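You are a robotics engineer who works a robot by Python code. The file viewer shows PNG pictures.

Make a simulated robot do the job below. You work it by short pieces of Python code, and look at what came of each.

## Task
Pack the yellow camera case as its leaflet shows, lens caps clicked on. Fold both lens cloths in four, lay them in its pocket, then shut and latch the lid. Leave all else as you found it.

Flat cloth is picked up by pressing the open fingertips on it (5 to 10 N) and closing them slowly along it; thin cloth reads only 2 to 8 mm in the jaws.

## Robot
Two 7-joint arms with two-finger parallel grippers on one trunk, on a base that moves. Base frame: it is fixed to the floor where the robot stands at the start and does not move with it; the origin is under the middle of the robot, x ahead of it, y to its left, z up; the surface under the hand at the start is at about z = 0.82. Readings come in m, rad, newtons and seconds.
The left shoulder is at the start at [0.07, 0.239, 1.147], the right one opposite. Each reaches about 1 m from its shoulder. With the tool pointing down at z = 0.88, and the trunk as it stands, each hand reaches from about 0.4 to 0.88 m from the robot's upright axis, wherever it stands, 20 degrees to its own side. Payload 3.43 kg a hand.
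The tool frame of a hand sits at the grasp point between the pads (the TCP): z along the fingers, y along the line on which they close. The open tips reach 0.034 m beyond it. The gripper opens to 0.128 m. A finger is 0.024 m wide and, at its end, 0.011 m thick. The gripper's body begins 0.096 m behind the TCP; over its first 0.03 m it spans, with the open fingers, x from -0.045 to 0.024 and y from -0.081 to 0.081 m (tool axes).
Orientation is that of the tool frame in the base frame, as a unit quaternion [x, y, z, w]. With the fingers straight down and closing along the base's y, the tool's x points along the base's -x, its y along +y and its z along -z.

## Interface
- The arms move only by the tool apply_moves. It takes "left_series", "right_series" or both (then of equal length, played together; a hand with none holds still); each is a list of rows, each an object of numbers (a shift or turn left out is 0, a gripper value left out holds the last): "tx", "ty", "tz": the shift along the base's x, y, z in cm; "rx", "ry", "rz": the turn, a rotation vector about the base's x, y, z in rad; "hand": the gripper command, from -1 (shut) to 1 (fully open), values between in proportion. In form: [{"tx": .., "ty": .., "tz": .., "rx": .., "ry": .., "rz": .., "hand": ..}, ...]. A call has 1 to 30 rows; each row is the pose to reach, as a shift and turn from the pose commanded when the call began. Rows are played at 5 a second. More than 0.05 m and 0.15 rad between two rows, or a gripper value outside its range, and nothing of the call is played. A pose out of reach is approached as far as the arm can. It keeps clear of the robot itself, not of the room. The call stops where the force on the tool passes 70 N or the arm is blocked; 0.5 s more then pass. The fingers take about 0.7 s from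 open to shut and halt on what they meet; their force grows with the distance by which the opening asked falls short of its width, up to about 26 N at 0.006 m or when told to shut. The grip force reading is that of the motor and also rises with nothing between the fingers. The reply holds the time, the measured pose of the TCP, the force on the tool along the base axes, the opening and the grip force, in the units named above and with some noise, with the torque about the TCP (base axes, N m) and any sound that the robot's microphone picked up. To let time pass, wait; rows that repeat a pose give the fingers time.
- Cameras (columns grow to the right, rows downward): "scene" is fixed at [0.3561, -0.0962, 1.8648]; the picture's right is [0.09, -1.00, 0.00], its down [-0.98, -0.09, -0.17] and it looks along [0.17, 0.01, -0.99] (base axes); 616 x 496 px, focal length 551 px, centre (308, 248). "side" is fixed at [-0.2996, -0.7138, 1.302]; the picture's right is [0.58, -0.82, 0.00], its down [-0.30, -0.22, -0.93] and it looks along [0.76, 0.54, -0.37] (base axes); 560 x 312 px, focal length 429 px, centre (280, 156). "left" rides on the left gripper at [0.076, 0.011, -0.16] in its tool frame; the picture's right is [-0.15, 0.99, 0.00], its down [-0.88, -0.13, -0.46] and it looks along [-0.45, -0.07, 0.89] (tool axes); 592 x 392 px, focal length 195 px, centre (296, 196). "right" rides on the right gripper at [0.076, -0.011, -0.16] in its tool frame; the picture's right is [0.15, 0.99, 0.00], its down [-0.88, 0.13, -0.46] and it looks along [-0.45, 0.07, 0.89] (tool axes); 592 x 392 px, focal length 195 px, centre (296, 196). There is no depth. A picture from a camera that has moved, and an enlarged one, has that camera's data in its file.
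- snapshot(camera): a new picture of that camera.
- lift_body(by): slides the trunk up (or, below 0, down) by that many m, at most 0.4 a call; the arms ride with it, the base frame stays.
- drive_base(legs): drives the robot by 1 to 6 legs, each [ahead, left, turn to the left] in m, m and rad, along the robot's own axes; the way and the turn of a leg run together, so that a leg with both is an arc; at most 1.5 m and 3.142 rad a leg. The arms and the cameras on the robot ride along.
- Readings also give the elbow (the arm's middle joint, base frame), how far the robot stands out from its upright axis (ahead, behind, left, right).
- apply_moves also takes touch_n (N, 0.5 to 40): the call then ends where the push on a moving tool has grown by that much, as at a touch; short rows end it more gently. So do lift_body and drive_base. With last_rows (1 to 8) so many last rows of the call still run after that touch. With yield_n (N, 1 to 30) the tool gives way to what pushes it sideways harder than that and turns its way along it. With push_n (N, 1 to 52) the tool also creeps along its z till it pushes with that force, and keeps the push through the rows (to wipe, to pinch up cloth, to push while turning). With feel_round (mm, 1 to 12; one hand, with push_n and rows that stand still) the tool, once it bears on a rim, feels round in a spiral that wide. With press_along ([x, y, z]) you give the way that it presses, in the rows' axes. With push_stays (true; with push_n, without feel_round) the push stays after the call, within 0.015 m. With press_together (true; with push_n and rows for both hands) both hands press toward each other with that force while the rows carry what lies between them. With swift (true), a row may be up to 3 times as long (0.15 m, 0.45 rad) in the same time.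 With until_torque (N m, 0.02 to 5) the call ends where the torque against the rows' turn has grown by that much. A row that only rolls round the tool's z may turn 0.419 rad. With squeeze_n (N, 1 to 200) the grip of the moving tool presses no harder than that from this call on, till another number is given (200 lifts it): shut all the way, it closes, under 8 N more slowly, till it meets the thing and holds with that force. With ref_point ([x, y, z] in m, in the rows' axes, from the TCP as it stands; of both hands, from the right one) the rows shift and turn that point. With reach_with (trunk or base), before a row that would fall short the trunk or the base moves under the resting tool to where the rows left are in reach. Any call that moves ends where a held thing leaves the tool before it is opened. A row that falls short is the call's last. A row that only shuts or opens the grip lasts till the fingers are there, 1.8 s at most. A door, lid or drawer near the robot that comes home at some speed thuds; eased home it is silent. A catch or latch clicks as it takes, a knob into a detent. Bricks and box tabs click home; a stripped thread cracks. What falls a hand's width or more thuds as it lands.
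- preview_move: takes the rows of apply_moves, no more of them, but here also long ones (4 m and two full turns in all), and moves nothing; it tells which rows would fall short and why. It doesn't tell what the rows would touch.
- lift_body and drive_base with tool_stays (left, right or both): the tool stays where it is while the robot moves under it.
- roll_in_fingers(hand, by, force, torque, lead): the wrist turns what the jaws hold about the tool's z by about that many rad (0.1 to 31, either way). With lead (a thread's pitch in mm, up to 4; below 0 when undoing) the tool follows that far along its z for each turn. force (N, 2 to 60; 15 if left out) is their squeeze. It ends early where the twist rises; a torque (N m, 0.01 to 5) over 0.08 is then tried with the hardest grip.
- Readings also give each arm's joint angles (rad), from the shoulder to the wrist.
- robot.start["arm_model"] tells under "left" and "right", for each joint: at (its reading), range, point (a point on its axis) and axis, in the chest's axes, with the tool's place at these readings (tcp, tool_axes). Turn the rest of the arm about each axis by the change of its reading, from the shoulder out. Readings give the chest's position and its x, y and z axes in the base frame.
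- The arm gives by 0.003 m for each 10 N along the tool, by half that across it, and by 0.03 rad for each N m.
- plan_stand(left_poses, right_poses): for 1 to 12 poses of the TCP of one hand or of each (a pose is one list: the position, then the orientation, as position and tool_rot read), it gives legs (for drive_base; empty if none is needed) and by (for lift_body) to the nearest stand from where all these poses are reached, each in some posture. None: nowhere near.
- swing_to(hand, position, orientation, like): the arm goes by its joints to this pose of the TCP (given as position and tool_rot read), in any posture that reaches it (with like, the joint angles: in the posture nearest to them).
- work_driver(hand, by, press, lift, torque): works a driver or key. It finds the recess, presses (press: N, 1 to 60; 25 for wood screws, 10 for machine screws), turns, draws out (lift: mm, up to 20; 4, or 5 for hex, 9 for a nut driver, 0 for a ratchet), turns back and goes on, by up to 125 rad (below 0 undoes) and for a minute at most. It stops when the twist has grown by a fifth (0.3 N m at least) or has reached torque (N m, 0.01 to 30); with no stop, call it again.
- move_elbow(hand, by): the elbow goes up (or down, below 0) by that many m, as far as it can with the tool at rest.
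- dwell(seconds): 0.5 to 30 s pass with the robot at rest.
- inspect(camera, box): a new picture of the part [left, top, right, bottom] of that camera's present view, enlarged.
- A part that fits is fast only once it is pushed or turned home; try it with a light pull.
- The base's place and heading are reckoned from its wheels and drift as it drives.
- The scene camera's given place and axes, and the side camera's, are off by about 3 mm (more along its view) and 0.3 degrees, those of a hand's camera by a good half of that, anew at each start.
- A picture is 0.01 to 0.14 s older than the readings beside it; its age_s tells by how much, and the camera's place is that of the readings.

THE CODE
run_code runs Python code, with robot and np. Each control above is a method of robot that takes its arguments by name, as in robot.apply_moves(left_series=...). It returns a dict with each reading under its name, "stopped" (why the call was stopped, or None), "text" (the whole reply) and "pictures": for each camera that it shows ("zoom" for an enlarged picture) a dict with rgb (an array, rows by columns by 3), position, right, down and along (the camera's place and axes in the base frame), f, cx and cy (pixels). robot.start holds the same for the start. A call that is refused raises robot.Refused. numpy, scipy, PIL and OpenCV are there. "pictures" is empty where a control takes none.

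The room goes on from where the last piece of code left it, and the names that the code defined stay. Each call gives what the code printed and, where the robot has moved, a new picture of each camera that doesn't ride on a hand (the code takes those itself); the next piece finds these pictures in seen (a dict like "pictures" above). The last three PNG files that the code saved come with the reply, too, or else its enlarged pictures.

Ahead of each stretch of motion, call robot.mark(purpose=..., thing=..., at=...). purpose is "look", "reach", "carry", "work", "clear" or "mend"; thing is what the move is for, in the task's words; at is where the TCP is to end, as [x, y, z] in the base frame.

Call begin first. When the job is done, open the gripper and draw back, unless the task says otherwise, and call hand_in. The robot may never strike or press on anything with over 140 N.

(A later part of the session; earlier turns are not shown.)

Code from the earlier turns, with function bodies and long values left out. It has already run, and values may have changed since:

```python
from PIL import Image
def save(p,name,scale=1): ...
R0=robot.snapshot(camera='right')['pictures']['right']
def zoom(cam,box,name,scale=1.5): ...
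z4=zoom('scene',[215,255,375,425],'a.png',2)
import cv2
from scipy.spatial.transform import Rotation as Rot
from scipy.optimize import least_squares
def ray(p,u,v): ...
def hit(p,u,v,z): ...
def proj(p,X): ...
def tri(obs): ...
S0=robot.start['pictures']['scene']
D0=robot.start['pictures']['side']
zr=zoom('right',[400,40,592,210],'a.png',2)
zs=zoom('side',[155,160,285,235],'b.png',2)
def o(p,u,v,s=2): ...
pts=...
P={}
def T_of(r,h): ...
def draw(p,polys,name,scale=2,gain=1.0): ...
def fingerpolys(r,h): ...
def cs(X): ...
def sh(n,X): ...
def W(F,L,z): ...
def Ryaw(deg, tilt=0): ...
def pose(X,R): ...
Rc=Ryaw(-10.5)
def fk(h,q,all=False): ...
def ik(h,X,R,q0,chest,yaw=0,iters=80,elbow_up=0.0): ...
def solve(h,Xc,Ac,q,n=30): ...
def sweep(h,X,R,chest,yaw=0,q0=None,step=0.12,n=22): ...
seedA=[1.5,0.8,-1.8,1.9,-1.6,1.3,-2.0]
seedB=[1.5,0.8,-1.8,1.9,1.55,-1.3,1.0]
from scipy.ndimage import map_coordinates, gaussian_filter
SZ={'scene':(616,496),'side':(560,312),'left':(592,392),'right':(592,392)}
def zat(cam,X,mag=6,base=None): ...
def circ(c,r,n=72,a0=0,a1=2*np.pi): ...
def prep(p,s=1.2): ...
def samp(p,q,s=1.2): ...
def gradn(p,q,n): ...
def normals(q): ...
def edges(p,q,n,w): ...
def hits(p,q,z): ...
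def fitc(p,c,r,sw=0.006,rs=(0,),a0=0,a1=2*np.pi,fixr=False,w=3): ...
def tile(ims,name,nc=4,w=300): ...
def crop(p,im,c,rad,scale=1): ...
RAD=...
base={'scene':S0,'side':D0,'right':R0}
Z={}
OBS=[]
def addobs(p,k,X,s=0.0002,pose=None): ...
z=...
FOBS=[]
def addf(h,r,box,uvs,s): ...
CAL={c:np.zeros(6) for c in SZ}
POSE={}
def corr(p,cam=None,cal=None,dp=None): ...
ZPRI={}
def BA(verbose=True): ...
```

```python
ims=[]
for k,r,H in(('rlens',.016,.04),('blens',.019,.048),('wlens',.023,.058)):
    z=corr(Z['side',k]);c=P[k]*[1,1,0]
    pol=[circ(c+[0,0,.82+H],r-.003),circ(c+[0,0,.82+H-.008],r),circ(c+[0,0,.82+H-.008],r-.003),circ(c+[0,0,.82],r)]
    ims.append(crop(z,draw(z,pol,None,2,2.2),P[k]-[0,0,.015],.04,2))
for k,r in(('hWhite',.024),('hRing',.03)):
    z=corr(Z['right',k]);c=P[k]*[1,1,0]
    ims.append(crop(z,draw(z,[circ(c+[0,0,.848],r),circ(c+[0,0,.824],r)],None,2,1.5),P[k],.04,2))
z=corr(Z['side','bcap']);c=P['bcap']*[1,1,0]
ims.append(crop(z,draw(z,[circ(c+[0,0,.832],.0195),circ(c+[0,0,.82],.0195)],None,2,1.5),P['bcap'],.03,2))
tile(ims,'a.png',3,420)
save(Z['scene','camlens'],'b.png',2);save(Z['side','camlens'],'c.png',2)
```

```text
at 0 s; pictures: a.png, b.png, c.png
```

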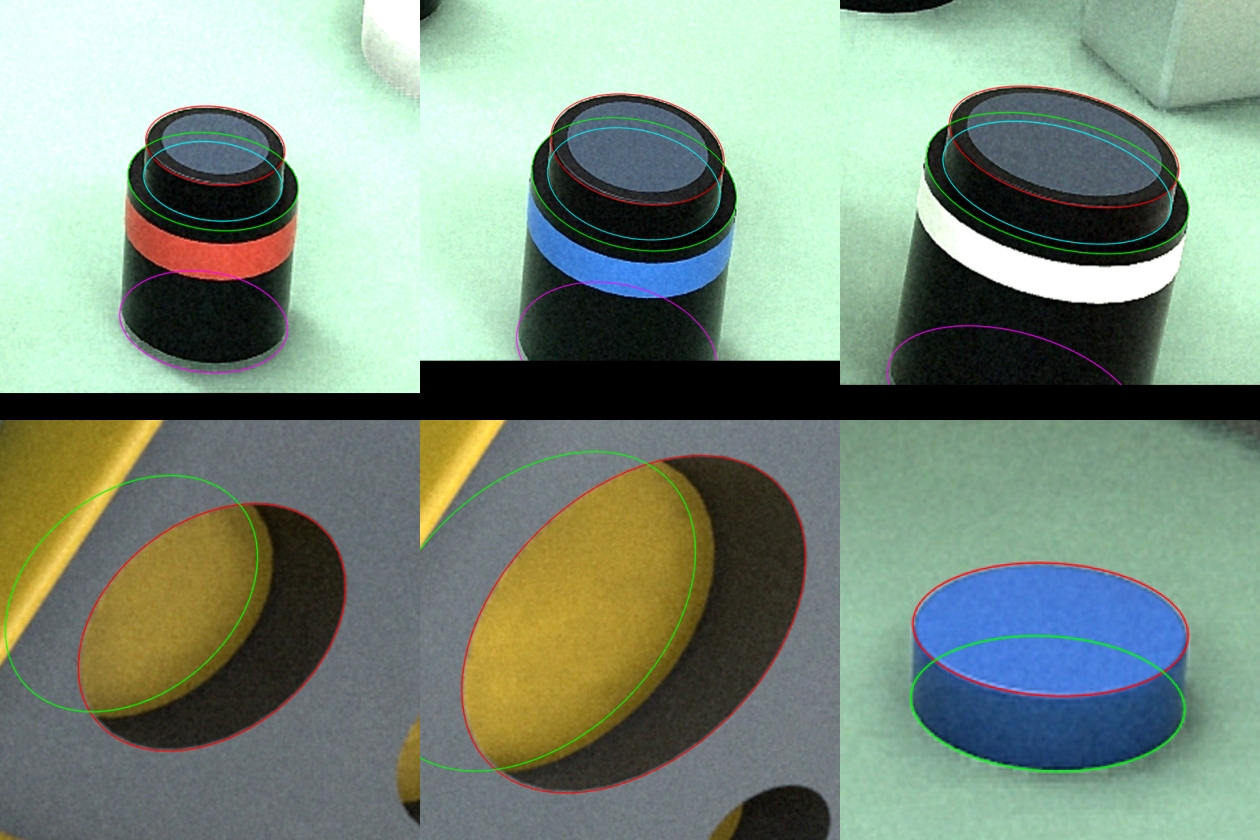

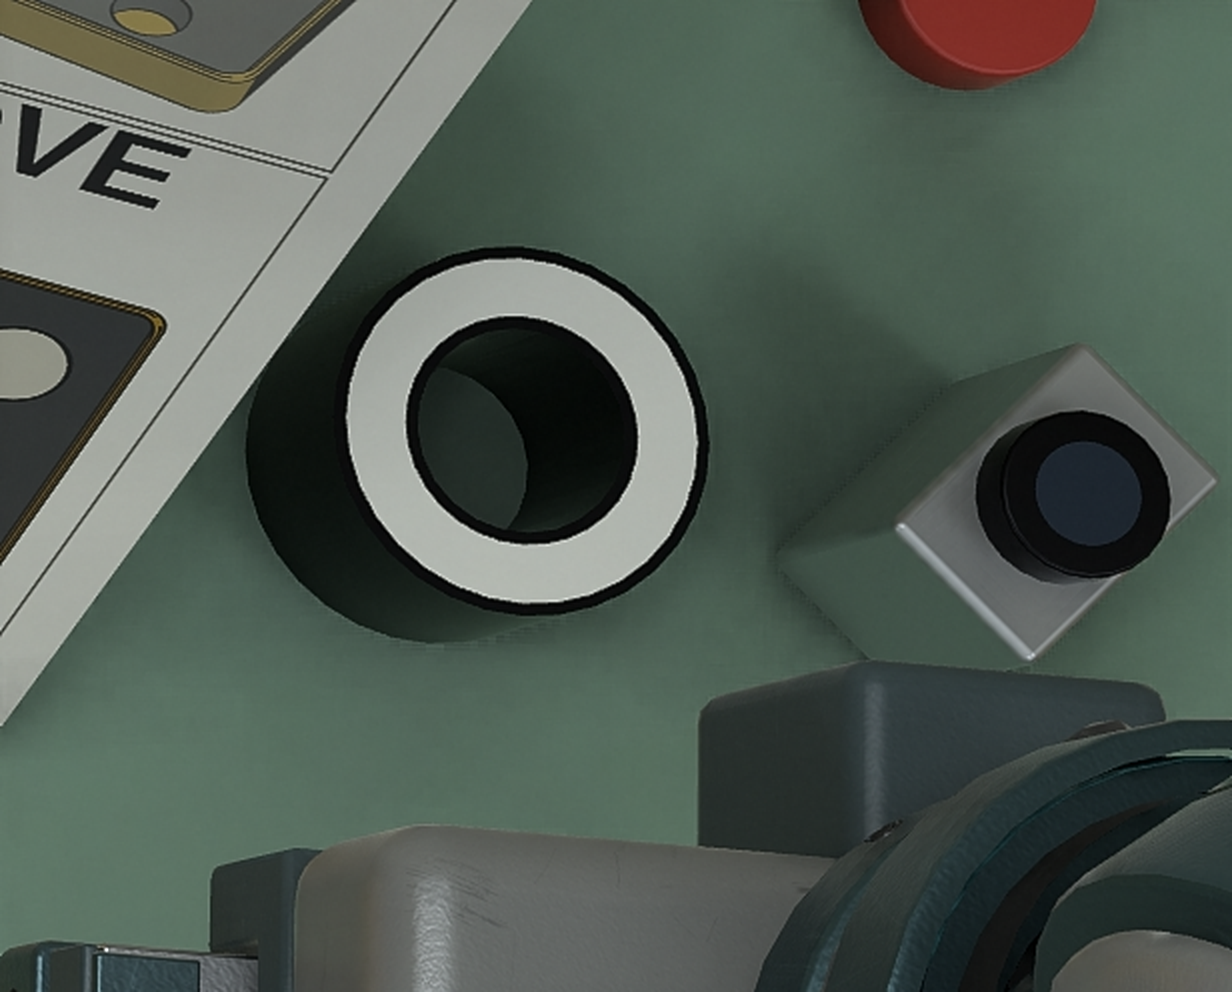

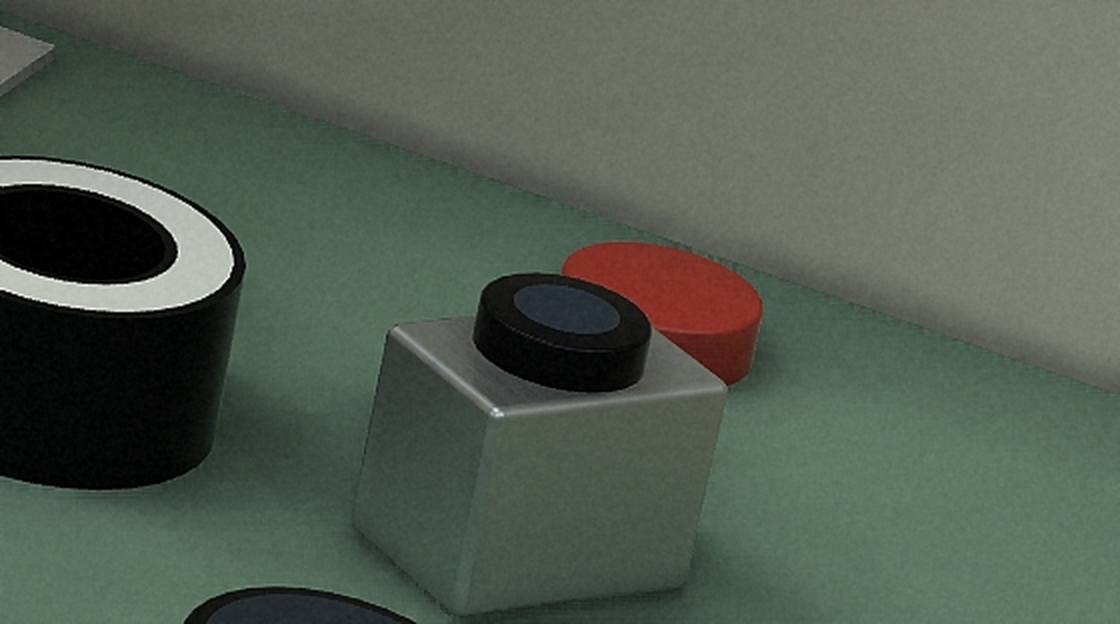

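```python
zc=corr(Z['scene','camlens'])
CC=np.array([hit(zc,u/2,v/2,0.86) for u,v in((1082,342),(1220,480),(1030,662),(895,526))]);print(CC,CC.mean(0),P['camlens'])
for i in range(4):
    d=CC[(i+1)%4]-CC[i];print(np.linalg.norm(d),np.degrees(np.arctan2(d[1],d[0])))
z4c=corr(z4,'scene');zsc=corr(zs,'side');zrc=corr(zr,'right')
for k in('slotBL','slotBR','slotFR','slotFL','camBL','camBR','camFR','camFL'):
    X,e=tri([(pc,u,v) for pc,(p_,u,v) in zip((z4c,zsc,zrc),pts[k])]);P[k]=X;sh(k,X);print(e)
P['pCam']=np.mean([P[k] for k in('camBL','camBR','camFR','camFL')],0);P['pSlot']=np.mean([P[k] for k in('slotBL','slotBR','slotFR','slotFL')],0)
d=P['hRed']-P['hWhite'];print('case yaw',np.degrees(np.arctan2(d[1],d[0]))-90)
chest=np.array([0,0,1.147+.28])
for k,z,R in(('wlens',.876,Rc),('hWhite',.884,Rc),('blens',.876,Rc),('rlens',.876,Rc),('hRed',.884,Rc),('rcap',.857,Ryaw(-15,8)),('hRed',.897,Ryaw(-10.5,8)),('ring',.878,Ryaw(-6,8)),('hRing',.886,Ryaw(-10.5,8)),('orange',.89,Rc),('orange',.95,Rc),('camlens',.876,Ryaw(-41)),('pCam',.884,Ryaw(-100.5)),('tube',.876,Rc),('tube',.94,Rc),('hTube',.884,Rc),('hTube',.94,Rc)):
    o_=sweep('right',[*P[k][:2],z],R,chest,0,[0.6,0.9,-1.3,1.9,-2.0,1.2,-2.0],n=16)
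    o_=[a for a in o_ if a[2][1]<1.6 and a[2][5]>0]
    if not o_: print('  ',k,'none');continue
    b=max(o_,key=lambda a:a[0])
    print('  ',k,np.round(b[2],2),'mg %.2f j%d'%b[:2],'elbow',np.round(b[3][3],2))
```

```text
[[ 0.5707 -0.6248  0.86  ]
 [ 0.5509 -0.6458  0.86  ]
 [ 0.5202 -0.6167  0.86  ]
 [ 0.5395 -0.5962  0.86  ]] [ 0.5453 -0.6209  0.86  ] [ 0.5455 -0.6212  0.8685]
0.028831189445109037 -133.17702787853347
0.04229273765994025 136.59033278249663
0.02817923470985428 46.892526584002546
0.042329321818183226 -42.52695586871454
slotBL [0.3008 0.008  0.848 ] case axes [0.2943 0.0627 0.848 ]
[0.4, 0.1, 0.4]
slotBR [ 0.2878 -0.0623  0.848 ] case axes [ 0.2944 -0.0088  0.848 ]
[0.7, 0.3, 0.5]
slotFR [ 0.2729 -0.0595  0.8479] case axes [ 0.2792 -0.0088  0.8479]
[0.1, 0.1, 0.1]
slotFL [0.286  0.0108 0.8477] case axes [0.2792 0.0628 0.8477]
[0.1, 0.0, 0.1]
camBL [0.3765 0.0097 0.8481] case axes [0.3684 0.0782 0.8481]
[0.4, 0.5, 0.6]
camBR [ 0.3682 -0.0347  0.8482] case axes [0.3684 0.033  0.8482]
[0.6, 0.1, 0.5]
camFR [ 0.3375 -0.0294  0.8487] case axes [0.3372 0.0326 0.8487]
[0.1, 0.3, 0.4]
camFL [0.346  0.0155 0.8479] case axes [0.3373 0.0783 0.8479]
[0.1, 0.2, 0.2]
case yaw -10.684219150273137
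   wlens [ 1.29  1.32 -2.18  1.55 -1.65  0.69 -2.67] mg 0.34 j6 elbow [ 0.19 -0.65  1.37]
   hWhite [ 0.76  0.62 -1.47  2.01 -2.32  1.5  -1.58] mg 0.50 j3 elbow [ 0.32 -0.46  1.17]
   blens [-0.68  1.48 -0.35  2.06 -2.31  0.76 -2.15] mg 0.45 j3 elbow [ 0.06 -0.66  1.37]
   rlens [-0.39  0.88 -0.1   2.12 -2.4   1.5  -2.49] mg 0.40 j3 elbow [-0.01 -0.57  1.16]
   hRed [ 1.09  0.29 -1.86  1.81 -2.14  1.3  -1.3 ] mg 0.70 j1 elbow [ 0.43 -0.33  1.23]
   rcap [ 0.96  0.85 -1.44  0.72 -1.59  0.92 -3.03] mg -0.03 j6 elbow [ 0.32 -0.54  1.26]
   hRed [ 1.14  0.27 -1.95  1.9  -2.27  1.34 -1.13] mg 0.59 j4 elbow [ 0.44 -0.32  1.24]
   ring [ 1.27  1.07 -2.07  1.41 -1.71  0.68 -2.57] mg 0.43 j6 elbow [ 0.28 -0.6   1.35]
   hRing [ 0.88  0.54 -1.86  2.21 -2.55  1.53 -1.14] mg 0.30 j3 elbow [ 0.36 -0.43  1.18]
   orange [-0.61  1.01 -0.14  2.3  -2.47  1.36 -2.28] mg 0.22 j3 elbow [-0.04 -0.6   1.22]
   orange [-0.67  1.22 -0.1   2.43 -2.37  1.32 -2.1 ] mg 0.08 j3 elbow [-0.   -0.64  1.29]
   camlens [ 1.01  1.06 -1.62  1.08 -1.56  0.97 -2.4 ] mg 0.60 j6 elbow [ 0.27 -0.6   1.3 ]
   pCam [ 0.99  0.3  -1.85  1.98 -2.27  1.42  0.42] mg 0.54 j3 elbow [ 0.41 -0.34  1.19]
   tube [-0.47  0.75 -0.19  2.31 -2.6   1.6  -2.36] mg 0.20 j3 elbow [-0.05 -0.53  1.13]
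   tube [-0.44  0.85 -0.16  2.47 -2.48  1.71 -2.24] mg 0.05 j3 elbow [-0.03 -0.56  1.16]
   hTube [ 0.45  0.56 -1.43  2.27 -2.6   1.74 -1.43] mg 0.25 j3 elbow [ 0.24 -0.44  1.09]
   hTube [ 0.52  0.54 -1.4   2.4  -2.5   1.88 -1.34] mg 0.12 j3 elbow [ 0.26 -0.43  1.1 ]
at 0 s; pictures: none, as the robot has not moved
```

```python
ST=dict(robot.start);LOG=[]
def upd(r,show=True):
    for k,v in r.items():
        if k not in('pictures','text'): ST[k]=v
    ST['text']=r['text'];ST['stopped']=r.get('stopped')
    if show: brief(r)
    return r
STD=set(robot.start.keys())
def brief(r,hs=None):
    s='t=%.1f stop=%s'%(r.get('time',-1),r.get('stopped'))
    for h in hs or ACTIVE:
        if h+'_position' in r: s+=' | %s %s F%s gap %.4f g %.0f q%s el%s'%(h[0],np.round(r[h+'_position'],4),np.round(r[h+'_ft_force'],1),r[h+'_finger_gap'],r[h+'_finger_force'],np.round(r[h+'_joint angles'],2),np.round(r[h+'_elbow'],2))
    print(s)
    for ln in r['text'].split('\n'):
        if ln.split(':')[0] not in STD and ln.strip(): print('   >',ln)
ACTIVE=['left','right']
robot.mark(purpose='reach',thing='white lens',at=[float(P['wlens'][0]),float(P['wlens'][1]),0.88])
r=upd(robot.lift_body(by=0.28,tool_stays='both'))
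print(r['text'])
chest=np.array(ST['chest position'])
o_=sweep('right',[*P['wlens'][:2],.95],Rc,chest,0,[0.6,1.2,-1.3,1.9,-2.0,1.2,-2.0],n=16)
for a in sorted(o_,key=lambda a:a[2][0])[::2]: print(np.round(a[2],2),round(a[0],2),np.round(a[3][3],2))
```

```text
t=4.7 stop=None | l [0.7223 0.0288 1.0172] F[0.  0.  0.1] gap 0.1281 g 0 q[ 1.36  0.14 -1.66  1.02  1.45 -1.36  0.9 ] el[0.49 0.27 1.33] | r [ 0.4165 -0.4356  1.073 ] F[-0.4 -0.3  0.2] gap 0.1281 g 0 q[-0.84  2.02  0.24  2.21 -1.73  0.87 -2.2 ] el[ 0.24 -0.62  1.53]
time: 4.7
left_position: [0.7223, 0.0288, 1.0172]
left_tool_rot: [0.0, 1.0, 0.001, -0.002]
left_ft_force: [0.0, 0.0, 0.1]
left_torque: [0.03, 0.01, -0.01]
left_finger_gap: 0.1281
left_finger_force: 0.1
left_joint angles: [1.356, 0.14, -1.662, 1.018, 1.45, -1.358, 0.901]
left_elbow: [0.488, 0.267, 1.331]
right_position: [0.4165, -0.4356, 1.073]
right_tool_rot: [-0.001, 1.0, 0.002, 0.0]
right_ft_force: [-0.4, -0.3, 0.2]
right_torque: [0.08, -0.06, -0.01]
right_finger_gap: 0.1281
right_finger_force: 0.0
right_joint angles: [-0.84, 2.021, 0.236, 2.213, -1.726, 0.873, -2.199]
right_elbow: [0.235, -0.622, 1.531]
trunk travel left (down, up): [-0.907, 0.033]
robot x, y, heading: [-0.0009, 0.0013, 0.001]
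stands out: [0.78, 0.3, 0.34, 0.71]
chest position: [0.0058, -0.0024, 1.4252]
chest axes: [[1.0, 0.0001, -0.0041], [-0.0001, 1.0, 0.0017], [0.0041, -0.0017, 1.0]]
[-0.21  1.17 -0.03  1.72 -2.    1.4  -2.81] 0.19 [ 0.07 -0.63  1.26]
[-0.2   1.23 -0.1   1.72 -1.96  1.34 -2.78] 0.22 [ 0.07 -0.64  1.28]
[-0.14  1.32 -0.26  1.72 -1.89  1.22 -2.74] 0.26 [ 0.09 -0.65  1.31]
[-0.04  1.39 -0.44  1.72 -1.84  1.14 -2.72] 0.29 [ 0.1  -0.66  1.33]
[ 0.1   1.42 -0.62  1.72 -1.81  1.09 -2.7 ] 0.3 [ 0.11 -0.66  1.35]
[ 0.25  1.45 -0.8   1.72 -1.79  1.05 -2.69] 0.31 [ 0.11 -0.66  1.36]
[ 0.4   1.46 -0.98  1.72 -1.78  1.03 -2.68] 0.32 [ 0.12 -0.66  1.37]
[ 0.56  1.47 -1.16  1.72 -1.76  1.   -2.68] 0.32 [ 0.12 -0.66  1.37]
[ 0.64  1.47 -1.25  1.72 -1.76  0.99 -2.68] 0.33 [ 0.12 -0.66  1.38]
[ 0.8   1.48 -1.42  1.72 -1.75  0.97 -2.67] 0.33 [ 0.13 -0.66  1.38]
[ 0.96  1.48 -1.6   1.72 -1.74  0.95 -2.67] 0.34 [ 0.13 -0.66  1.39]
[ 1.12  1.48 -1.78  1.72 -1.73  0.94 -2.66] 0.34 [ 0.13 -0.66  1.39]
[ 1.28  1.47 -1.96  1.72 -1.72  0.92 -2.66] 0.34 [ 0.14 -0.66  1.39]
[ 1.44  1.46 -2.13  1.72 -1.7   0.89 -2.66] 0.35 [ 0.14 -0.66  1.4 ]
[ 1.6   1.45 -2.31  1.72 -1.69  0.87 -2.65] 0.25 [ 0.15 -0.66  1.41]
[ 1.75  1.43 -2.49  1.72 -1.67  0.83 -2.65] 0.07 [ 0.16 -0.66  1.42]
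at 5 s; pictures: scene, side
```

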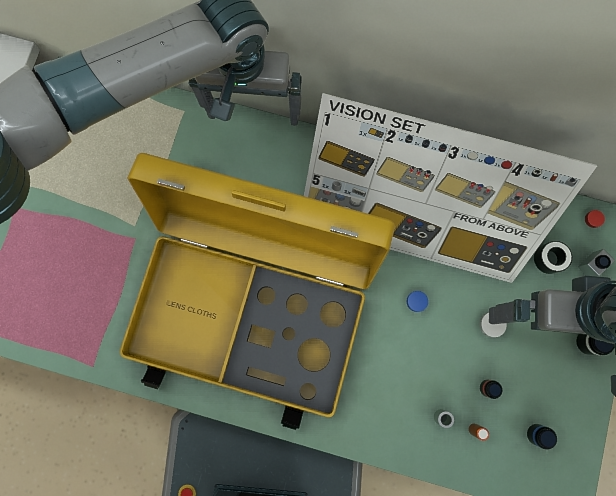

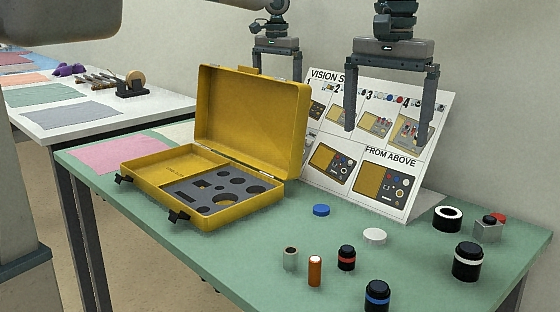

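```python
from scipy.spatial.transform import Slerp
Rc=Ryaw(-10.6)
def G(gap): return float(np.clip(2*gap/0.128-1,-1,1))
GR={'left':1.0,'right':1.0}
def dense(h,wps,blend=0.04,start=None):
    t,R=start if start is not None else T_of(ST,h)
    Xs=[np.array(t)];Rs=[R];Gs=[GR[h]];Bs=[0]
    for w in wps:
        Xs.append(np.array(w[0],float));Rs.append(w[1] if len(w)>1 and w[1] is not None else Rs[-1]);Gs.append(w[2] if len(w)>2 and w[2] is not None else Gs[-1]);Bs.append(w[3] if len(w)>3 else blend)
    n=len(Xs);Xs=np.array(Xs);Ls=np.linalg.norm(np.diff(Xs,axis=0),axis=1)+1e-9
    S=np.linspace(0,n-1,(n-1)*200+1);X=np.stack([np.interp(S,np.arange(n),Xs[:,k]) for k in range(3)],1)
    for i in range(1,n-1):
        a=min(Bs[i]/Ls[i-1],.5 if i>1 else .85);b=min(Bs[i]/Ls[i],.5 if i<n-2 else .85)
        if a<1e-3 or b<1e-3: continue
        A=Xs[i]+(Xs[i-1]-Xs[i])*a;B=Xs[i]+(Xs[i+1]-Xs[i])*b
        m=(S>=i-a)&(S<=i+b);u=np.where(S[m]<i,.5*(S[m]-i+a)/a,.5+.5*(S[m]-i)/b)[:,None]
        X[m]=(1-u)**2*A+2*u*(1-u)*Xs[i]+u**2*B
    return X,Slerp(np.arange(n),Rot.concatenate(Rs))(S),np.interp(S,np.arange(n),Gs)
def cost(D,v,w):
    X,R,Gp=D
    return np.maximum.reduce([np.linalg.norm(np.diff(X,axis=0),axis=1)/v,(R[1:]*R[:-1].inv()).magnitude()/w,np.abs(np.diff(Gp))/2.5])+1e-9
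def timing(c,ta=0.5,N=None):
    T=np.r_[0,np.cumsum(c)];tot=T[-1];ta=min(ta,max(tot,.2))
    if N is None: N=max(1,int(np.ceil((tot+ta)/0.2)))
    tt=np.linspace(0,1,401);f=min(.5,ta/(N*.2));vv=np.minimum(1,np.minimum(tt,1-tt)/f+.05);ss=np.r_[0,np.cumsum((vv[1:]+vv[:-1])/2)];ss/=ss[-1]
    return np.clip(np.searchsorted(T,np.interp(np.arange(1,N+1)/N,tt,ss)*tot-1e-12),0,len(T)-1)
def torows(h,X,R,Gp):
    t,R0_=T_of(ST,h);rows=[]
    for i in range(len(X)):
        d=(X[i]-t)*100;rv=(R[i]*R0_.inv()).as_rotvec()
        rows.append(dict(tx=float(d[0]),ty=float(d[1]),tz=float(d[2]),rx=float(rv[0]),ry=float(rv[1]),rz=float(rv[2]),hand=float(Gp[i])))
    return rows
def plan(h,wps,v=0.2,w=0.6,blend=0.04,N=None,hold=0):
    D=dense(h,wps,blend);i=timing(cost(D,v,w),N=N);i[-1]=len(D[0])-1;i=np.r_[i,[i[-1]]*hold].astype(int)
    return torows(h,D[0][i],D[1][i],D[2][i])
def play(series,prev=True,**kw):
    a={h+'_series':r for h,r in series.items()}
    if prev:
        t=robot.preview_move(**a)['text']
        if prev=='only': print(len(list(series.values())[0]),'rows:',t);return
        if 'short' in t and 'No row' not in t and 'no row' not in t: print('PREVIEW:',t);raise RuntimeError('preview')
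    r=upd(robot.apply_moves(**a,**kw))
    for h,rows in series.items(): GR[h]=rows[-1]['hand']
    return r
def go(h,wps,v=0.2,w=0.6,blend=0.04,hold=0,prev=True,**kw): return play({h:plan(h,wps,v,w,blend,hold=hold)},prev,**kw)
def here(h): return T_of(ST,h)[0]
def grip(h,g,n=1,**kw):
    r=upd(robot.apply_moves(**{h+'_series':[dict(hand=float(g))]*n},**kw));GR[h]=g;return r
def mark(p,thing,X): robot.mark(purpose=p,thing=thing,at=[round(float(a),4) for a in X])
def at(k,z,d=(0,0)): return np.array([P[k][0]+d[0],P[k][1]+d[1],z])
q0=np.array(ST['right_joint angles']);q1=np.array([-0.04,1.39,-0.44,1.72,-1.84,1.14,-2.72])
for s in np.linspace(0,1,6):
    X,A=fk('right',q0+(q1-q0)*s);print(X+chest,A[:,2])
ACTIVE=['right']
r=upd(robot.swing_to(hand='right',position=[float(a) for a in at('wlens',.95)],orientation=[float(a) for a in Rc.as_quat()],like=[float(a) for a in q1]))
go('right',[(at('hWhite',.95),Rc)],prev='only')
```

```text
[ 0.4145 -0.4354  1.0776] [ 0.0062 -0.0012 -1.    ]
[ 0.4217 -0.5092  1.0762] [ 0.0504 -0.0523 -0.9974]
[ 0.4155 -0.5675  1.0622] [ 0.063  -0.0767 -0.9951]
[ 0.4043 -0.6056  1.0341] [ 0.0532 -0.0726 -0.996 ]
[ 0.3963 -0.6215  0.9948] [ 0.0294 -0.0437 -0.9987]
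[ 0.3973 -0.6156  0.9498] [-0.0031  0.0012 -1.    ]
t=8.5 stop=None | r [ 0.3999 -0.6166  0.9495] F[-0.2 -0.1  0.8] gap 0.1281 g 0 q[-0.03  1.4  -0.45  1.73 -1.84  1.12 -2.7 ] el[ 0.1  -0.66  1.34]
15 rows: every row is in reach
at 9 s; pictures: scene, side
```

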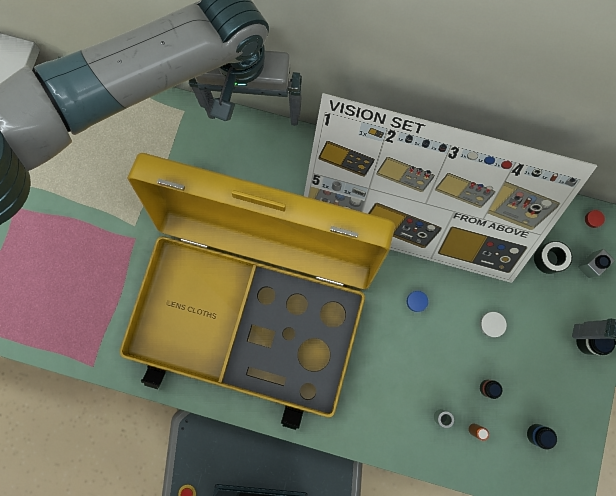

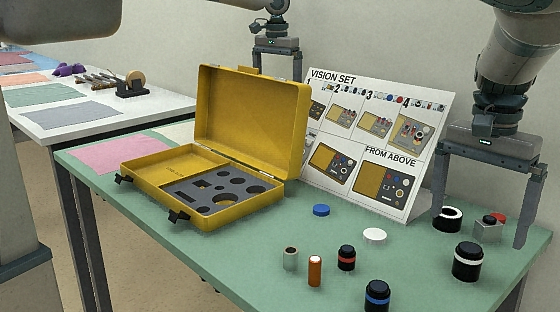

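```python
RAD.update(hRed=.017,hBlue=.02,hWhite=.024,bcap=.0194,wcap=.0234,rcap=.0164,ring=.0272,camlens=.008,rlens=.01,tube=.014,orange=.008,blens=.013,wlens=.017)
def look(h,ks,pose=None,name='a.png',sw=.002,add=True):
    b=robot.snapshot(camera=h)['pictures'][h];b['cam']=h;bc=corr(b);ims=[];out={}
    for k in ks:
        dist=np.linalg.norm(P[k]-bc['position']);mag=min(6,392/(2.6*RAD[k]*195/dist*1.3))
        z=zat(h,P[k],mag,bc)
        if z is None: print(k,'out of view');continue
        zc=corr(z);c,r,e,f=fitc(zc,P[k],RAD[k],sw=sw,w=3)
        print(k,'off mm',np.round((c-P[k])[:2]*1000,2),'d=%.2f'%(r*2000),'%.2f %.2f'%(e,f));out[k]=(c,r,zc)
        if add and pose and f>.7 and e<.5 and abs(r-RAD[k])<.0006:
            u,v=proj(zc,c);OBS.append(dict(p={a:z[a] for a in('position','right','down','along','f','cx','cy')},cam=h,k=k,u=u,v=v,s=.00015,pose=pose))
        ims.append(crop(zc,draw(zc,[circ(c,r)],None,2,1.4),c,RAD[k]+.015,2))
    ims.append(np.asarray(b['rgb']).astype('uint8'))
    tile(ims,name,3,400);return out
o_=look('right',['wlens','wcap','rlens','blens','bcap'],'p1')
BA()
```

```text
wlens off mm [1.48 0.72] d=34.08 0.15 1.00
wcap off mm [1.67 1.05] d=46.67 0.13 1.00
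rlens off mm [1.45 1.04] d=20.03 0.16 1.00
blens out of view
bcap off mm [1.72 1.45] d=38.59 0.21 0.98
scene [1.  1.1 1.4] [-0.22 -0.07 -0.01]
side [-0.5 -0.3  1. ] [-0.04 -0.25  0.01]
left [ 2.2 -0.2  2.3] [-0.01  0.08 -0.04]
right [ 1.3  0.2 -0.1] [-0.04 -0.08 -0.09]
p1 [-0.5 -0.1 -0. ] [-0.02  0.03  0.01]
start [0.5 0.2 0. ] [-0.   -0.04 -0.  ]
pad [ 0.0008 -0.    ] rms 0.346250554475989
bcap [ 0.4473 -0.2941  0.8327] case axes [ 0.4935 -0.2077  0.8327]
blens [ 0.2266 -0.524   0.8692] case axes [ 0.3183 -0.474   0.8692]
camlens [ 0.5458 -0.6206  0.8694] case axes [ 0.6498 -0.5107  0.8694]
hBlue [ 0.4213 -0.0699  0.8487] case axes [0.427  0.0081 0.8487]
hOr [ 0.3663 -0.06    0.8487] case axes [0.3711 0.0077 0.8487]
hRed [ 0.4322 -0.0121  0.8487] case axes [0.4271 0.0669 0.8487]
hRing [ 0.3328 -0.109   0.8487] case axes [ 0.3471 -0.0465  0.8487]
hTube [ 0.2677 -0.1039  0.8487] case axes [ 0.2822 -0.0533  0.8487]
hWhite [ 0.4086 -0.1375  0.8487] case axes [ 0.4268 -0.0607  0.8487]
orange [ 0.2252 -0.4105  0.8731] case axes [ 0.2963 -0.3626  0.8731]
rcap [ 0.6353 -0.6253  0.8328] case axes [ 0.7386 -0.499   0.8328]
ring [ 0.5508 -0.5411  0.8553] case axes [ 0.6402 -0.4316  0.8553]
rlens [ 0.3003 -0.433   0.8611] case axes [ 0.3742 -0.371   0.8611]
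tube [ 0.2417 -0.3502  0.8569] case axes [ 0.3014 -0.3003  0.8569]
wcap [ 0.4168 -0.4368  0.8326] case axes [ 0.4894 -0.3535  0.8326]
wlens [ 0.4001 -0.6158  0.8792] case axes [ 0.5056 -0.5326  0.8792]
at 9 s; pictures: a.png
```

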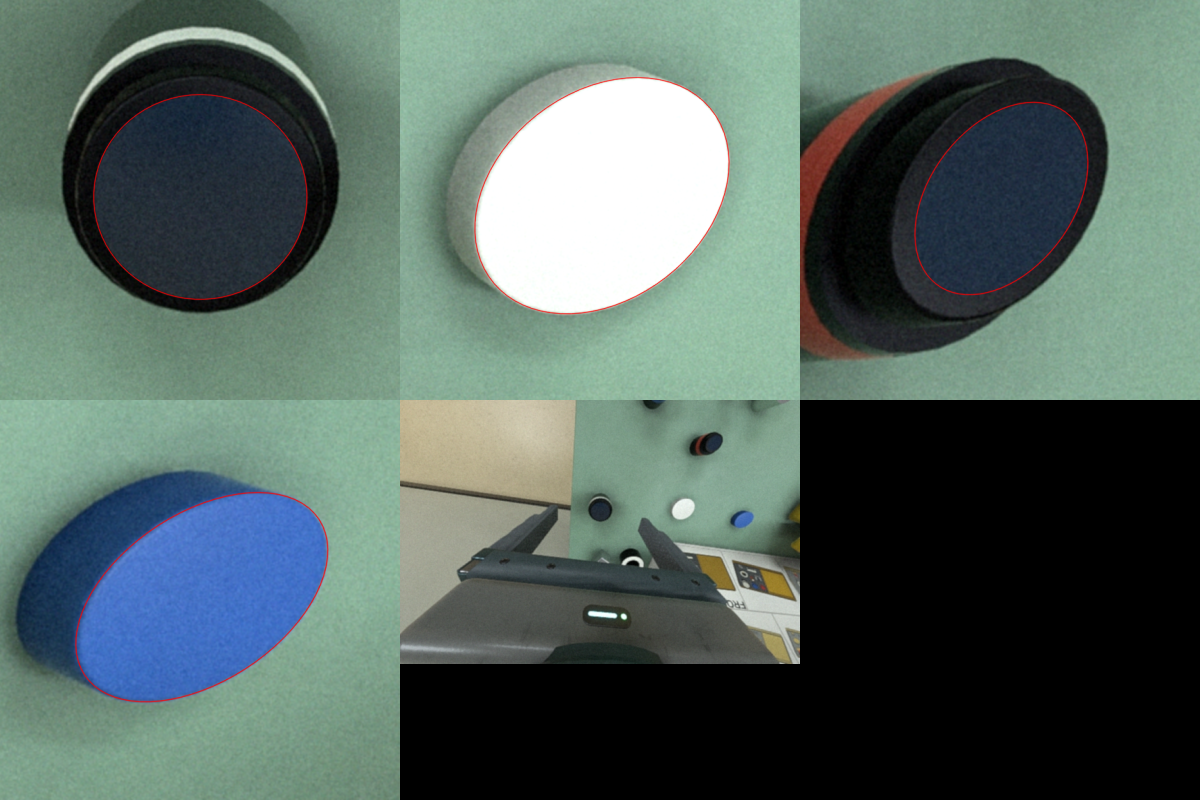

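```python
def play(series,prev=True,**kw):
    a={h+'_series':r for h,r in series.items()}
    if prev:
        t=robot.preview_move(**a)['text']
        if prev=='only': print(len(list(series.values())[0]),'rows:',t);return
        if 'every row is in reach' not in t: print('PREVIEW:',t);raise RuntimeError('preview')
    r=upd(robot.apply_moves(**a,**kw))
    for h,rows in series.items(): GR[h]=rows[-1]['hand']
    return r
def ok(r):
    if r.get('stopped'): raise RuntimeError('stopped: %s'%r['stopped'])
    return r
mark('reach','white lens',at('wlens',.88))
ok(go('right',[(at('wlens',.88,(.0005,0)),Rc,G(.062))],v=.12))
ok(grip('right',-1))
tg=here('right');print('grasp offset',P['wlens']-tg)
assert .040<ST['right_finger_gap']<.048
mark('carry','white lens',at('hWhite',.888))
ok(go('right',[(at('wlens',.95),Rc),(at('hWhite',.95),Rc),(at('hWhite',.916),Rc)],blend=.045))
b=robot.snapshot(camera='right')['pictures']['right'];b['cam']='right'
z=zat('right',here('right')-[0,0,.035],3.2,corr(b));zc=corr(z)
t,R=T_of(ST,'right')
draw(zc,[circ(P['hWhite'],.024),circ(t+[0,0,.8205-tg[2]],.023),circ(t+[0,0,.8787-tg[2]],.017)],'a.png',2,1.6)
```

```text
t=10.2 stop=None | r [ 0.3999 -0.6156  0.8809] F[0.  0.7 0.6] gap 0.0621 g 0 q[ 0.01  1.25 -0.51  1.6  -1.95  1.11 -2.76] el[ 0.1  -0.64  1.28]
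   > right joints allow a turn about the tool's z of: [6.283, -0.175]
t=11.2 stop=None | r [ 0.3998 -0.6155  0.8805] F[0.7 0.6 0.9] gap 0.0451 g 26 q[ 0.01  1.25 -0.51  1.6  -1.94  1.11 -2.76] el[ 0.1  -0.64  1.28]
   > left_mean force: [0.03, -0.01, 0.06]
   > right_mean force: [0.46, 0.79, 0.94]
   > right joints allow a turn about the tool's z of: [6.283, -0.175]
grasp offset [ 0.0003 -0.0003 -0.0013]
t=15.3 stop=None | r [ 0.4088 -0.1373  0.9168] F[ 0.2  0.7 -1.9] gap 0.0451 g 27 q[ 0.58  0.59 -1.18  2.11 -2.38  1.73 -1.68] el[ 0.28 -0.45  1.12]
   > right joints allow a turn about the tool's z of: [5.061, -2.094]
at 15 s; pictures: scene, side, a.png
```

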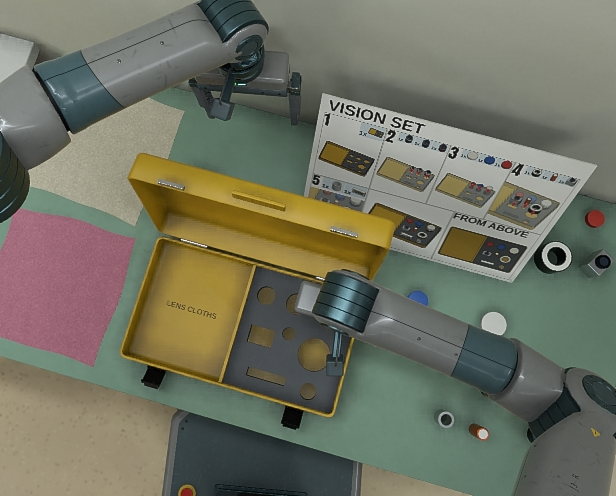

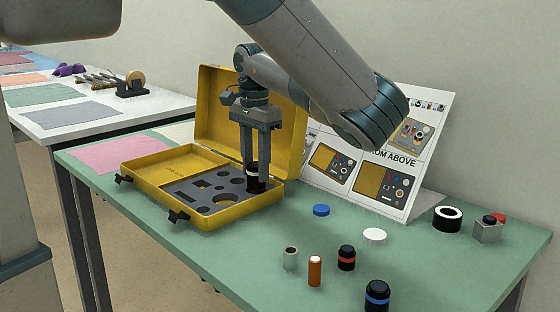

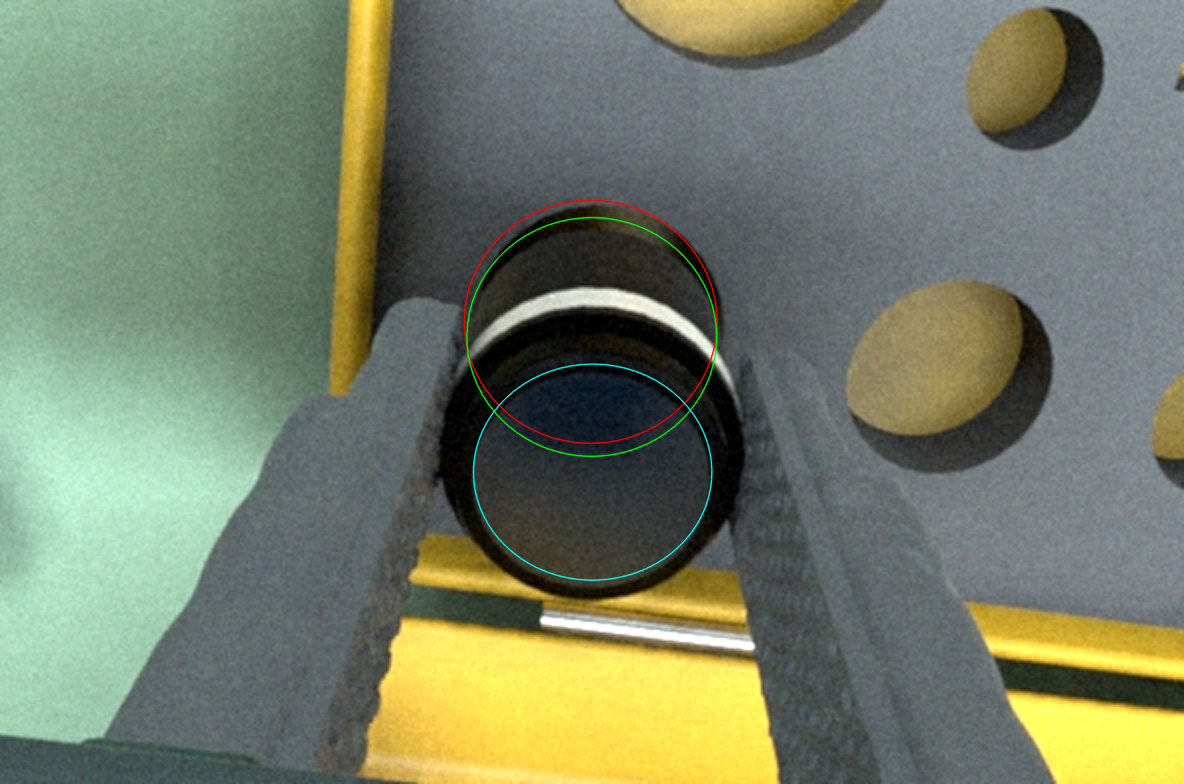

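```python
o_=look('right',['hBlue','hRed','hOr','hRing','hTube'],'p2',name='b.png')
def front(h,wd=55):
    R=T_of(ST,h)[1];x=R.apply([1,0,0]);a=np.arctan2(x[1],x[0]);return dict(a0=a-np.radians(wd),a1=a+np.radians(wd))
def held(h,dz,r,mag=5,sw=.003,**kw):
    t,R=T_of(ST,h);X=t+[0,0,dz];b=robot.snapshot(camera=h)['pictures'][h];b['cam']=h
    zc=corr(zat(h,X,mag,corr(b)));c,rr,e,f=fitc(zc,X,r,sw=sw,**kw)
    print('held: off from TCP mm',np.round((c-t)*1000,2),'d=%.2f'%(rr*2000),'%.2f %.2f'%(e,f));return c,rr,zc
c,rr,zc=held('right',.8787-tg[2],.017)
print('lens-hole',(c-P['hWhite'])[:2]*1000)
print(T_of(ST,'right')[1].apply([0,0,1]))
draw(zc,[circ(c,rr)],'a.png',2,1.6)
BA()
```

```text
hBlue off mm [0.88 1.57] d=39.76 0.21 0.99
hRed off mm [1.01 1.83] d=33.72 0.19 1.00
hOr off mm [0.77 1.66] d=23.74 0.07 0.93
hRing off mm [0.64 1.56] d=59.59 0.21 0.97
hTube off mm [0.61 1.59] d=29.74 0.12 0.68
held: off from TCP mm [ 1.22 -0.26 -1.8 ] d=34.05 0.25 1.00
lens-hole [ 1.4177 -0.0717]
[ 0.0006  0.006  -1.    ]
scene [ 0.9  0.4 -0.5] [-0.2  -0.13  0.03]
side [-1.1 -0.1 -0.1] [-0.02 -0.23  0.06]
left [ 2.2 -0.2  2.4] [-0.01  0.08 -0.04]
right [1.3 0.2 0.1] [-0.04 -0.07 -0.06]
p1 [-0.4 -0.1 -0. ] [-0.01  0.03 -0.  ]
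p2 [-0.2 -0.2 -0.3] [-0.02  0.02  0.01]
start [0.7 0.4 0.3] [ 0.02 -0.05 -0.01]
pad [ 0.0007 -0.    ] rms 0.35026695962740734
bcap [ 0.448  -0.2934  0.832 ] case axes [ 0.4939 -0.2068  0.832 ]
blens [ 0.2266 -0.5237  0.8685] case axes [ 0.3182 -0.4736  0.8685]
camlens [ 0.5465 -0.6207  0.8685] case axes [ 0.6505 -0.5107  0.8685]
hBlue [ 0.422  -0.0686  0.8483] case axes [0.4274 0.0095 0.8483]
hOr [ 0.3669 -0.0587  0.8483] case axes [0.3715 0.0092 0.8483]
hRed [ 0.433  -0.0106  0.8483] case axes [0.4277 0.0684 0.8483]
hRing [ 0.3333 -0.1078  0.8482] case axes [ 0.3473 -0.0452  0.8482]
hTube [ 0.2681 -0.1026  0.8482] case axes [ 0.2823 -0.052   0.8482]
hWhite [ 0.4092 -0.1364  0.8482] case axes [ 0.4272 -0.0595  0.8482]
orange [ 0.2253 -0.4099  0.8725] case axes [ 0.2962 -0.362   0.8725]
rcap [ 0.6362 -0.6254  0.8319] case axes [ 0.7395 -0.499   0.8319]
ring [ 0.5515 -0.541   0.8545] case axes [ 0.6409 -0.4314  0.8545]
rlens [ 0.3005 -0.4325  0.8604] case axes [ 0.3743 -0.3705  0.8604]
tube [ 0.2418 -0.3495  0.8562] case axes [ 0.3014 -0.2996  0.8562]
wcap [ 0.4173 -0.4363  0.8319] case axes [ 0.4898 -0.353   0.8319]
wlens [ 0.4004 -0.6158  0.8784] case axes [ 0.5059 -0.5325  0.8784]
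at 15 s; pictures: b.png, a.png
```

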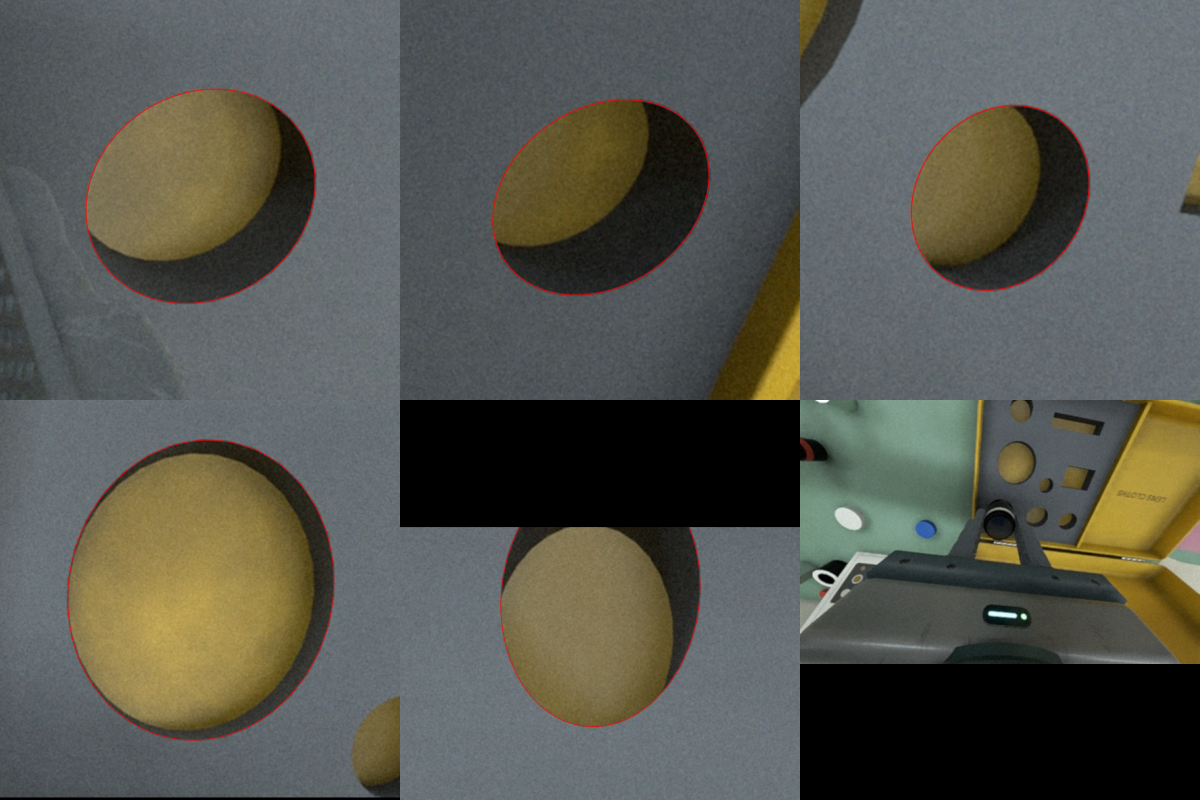

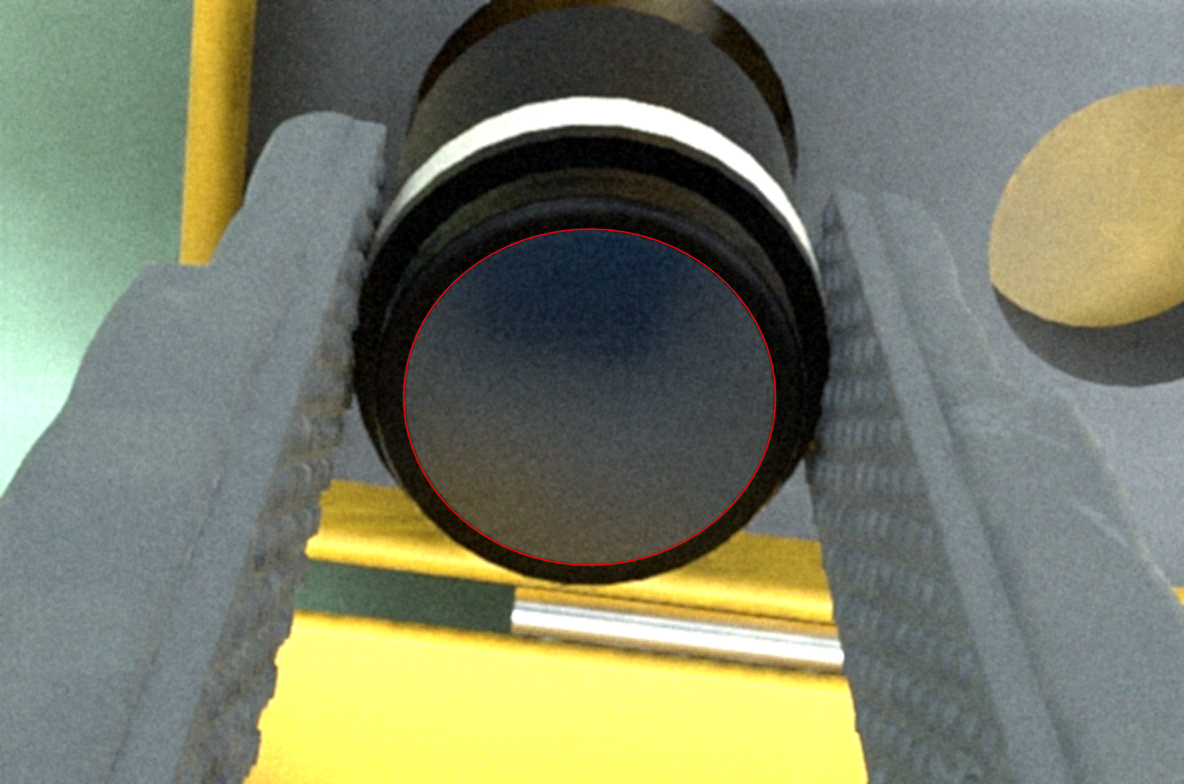

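```python
def lower(h,X,R,tn=5,first=0.005,step=0.005,**kw):
    t=here(h);Xs=[np.array([X[0],X[1],t[2]-first])]
    n=max(1,int(np.ceil((Xs[0][2]-X[2])/step)))
    Xs+=[np.array([X[0],X[1],z]) for z in np.linspace(Xs[0][2],X[2],n+1)[1:]]
    return play({h:torows(h,Xs,[R]*len(Xs),[GR[h]]*len(Xs))},touch_n=tn,**kw)
t=here('right')
r=lower('right',[t[0]-.0007,t[1]+.0014,.886],Rc,first=.003)
```

```text
t=17.5 stop=stopped in row 7 (right hand): the force on the tool changed by as much as was asked; the commanded pose now lies on the row's line, as far along as the tool got | r [ 0.4083 -0.1365  0.8891] F[-0.5  0.1  0.5] gap 0.0451 g 26 q[ 0.56  0.58 -1.21  2.05 -2.42  1.68 -1.7 ] el[ 0.28 -0.45  1.12]
   > right joints allow a turn about the tool's z of: [5.236, -2.094]
   > stopped in row 7 (right hand): the force on the tool changed by as much as was asked; the commanded pose now lies on the row's line, as far along as the tool got
at 18 s; pictures: scene, side
```

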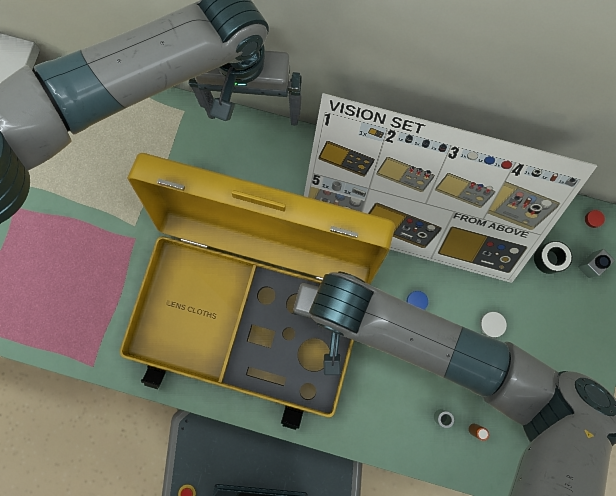

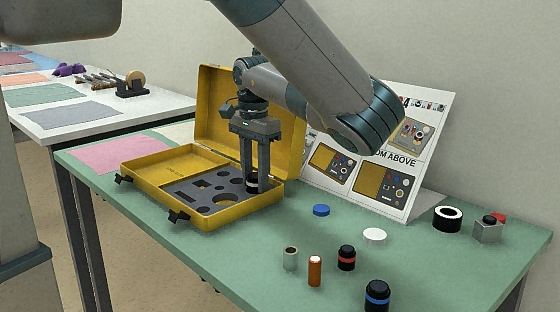

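```python
t=here('right')
mark('clear','white lens',[t[0],t[1],.93])
ok(grip('right',G(.054)))
mark('reach','blue lens',at('blens',.878))
ok(go('right',[([t[0],t[1],.945],Rc,None,.025),(at('blens',.94),Rc,G(.058)),(at('blens',.878),Rc)],blend=.035))
ok(grip('right',-1))
tg=here('right');print('grasp offset',P['blens']-tg)
assert .033<ST['right_finger_gap']<.040
mark('carry','blue lens',at('hBlue',.886))
ok(go('right',[(at('blens',.955),Rc),(at('hBlue',.96),Rc,None,.02),(at('hBlue',.913),Rc)],blend=.035))
o_=look('right',['hRed','hOr','hRing'],'p3',name='b.png')
c,rr,zc=held('right',P['blens'][2]-tg[2],.013)
print('lens-hole',(c-P['hBlue'])[:2]*1000,T_of(ST,'right')[1].apply([0,0,1]))
draw(zc,[circ(c,rr),circ(P['hBlue'],.02)],'a.png',2,1.6)
```

```text
t=18.1 stop=None | r [ 0.4081 -0.1361  0.8891] F[-0.4  0.5  0.2] gap 0.0541 g 0 q[ 0.56  0.58 -1.21  2.05 -2.42  1.68 -1.7 ] el[ 0.28 -0.45  1.12]
   > left_mean force: [-0.28, 0.04, -0.02]
   > right_mean force: [-0.29, 0.34, 0.25]
   > right joints allow a turn about the tool's z of: [5.236, -2.094]
t=21.7 stop=None | r [ 0.2263 -0.5238  0.8783] F[0.  0.3 0.4] gap 0.0570 g 0 q[ 0.12  1.55 -1.23  2.09 -2.38  0.69 -2.03] el[ 0.09 -0.67  1.39]
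   > right joints allow a turn about the tool's z of: [4.887, -0.873]
t=22.8 stop=None | r [ 0.2263 -0.524   0.8781] F[0.1 0.6 1.2] gap 0.0368 g 25 q[ 0.12  1.55 -1.23  2.09 -2.38  0.7  -2.03] el[ 0.09 -0.67  1.39]
   > left_mean force: [-0.02, 0.11, -0.06]
   > right_mean force: [0.16, 0.61, 1.24]
   > right joints allow a turn about the tool's z of: [4.887, -0.873]
grasp offset [ 0.0003  0.0003 -0.0096]
t=27.7 stop=None | r [ 0.4224 -0.0686  0.9121] F[ 0.4  0.6 -0.5] gap 0.0368 g 25 q[ 0.75  0.46 -1.39  2.   -2.33  1.67 -1.52] el[ 0.35 -0.4   1.14]
   > right joints allow a turn about the tool's z of: [4.887, -2.094]
hRed off mm [0.19 0.38] d=33.83 0.18 0.98
hOr off mm [0.04 0.32] d=23.87 0.17 0.91
hRing off mm [0.02 0.31] d=59.64 0.17 1.00
held: off from TCP mm [ 0.44 -0.14 -9.59] d=26.08 0.21 1.00
lens-hole [ 0.8304 -0.1515] [ 0.0042  0.0016 -1.    ]
at 28 s; pictures: scene, side, b.png, a.png
```

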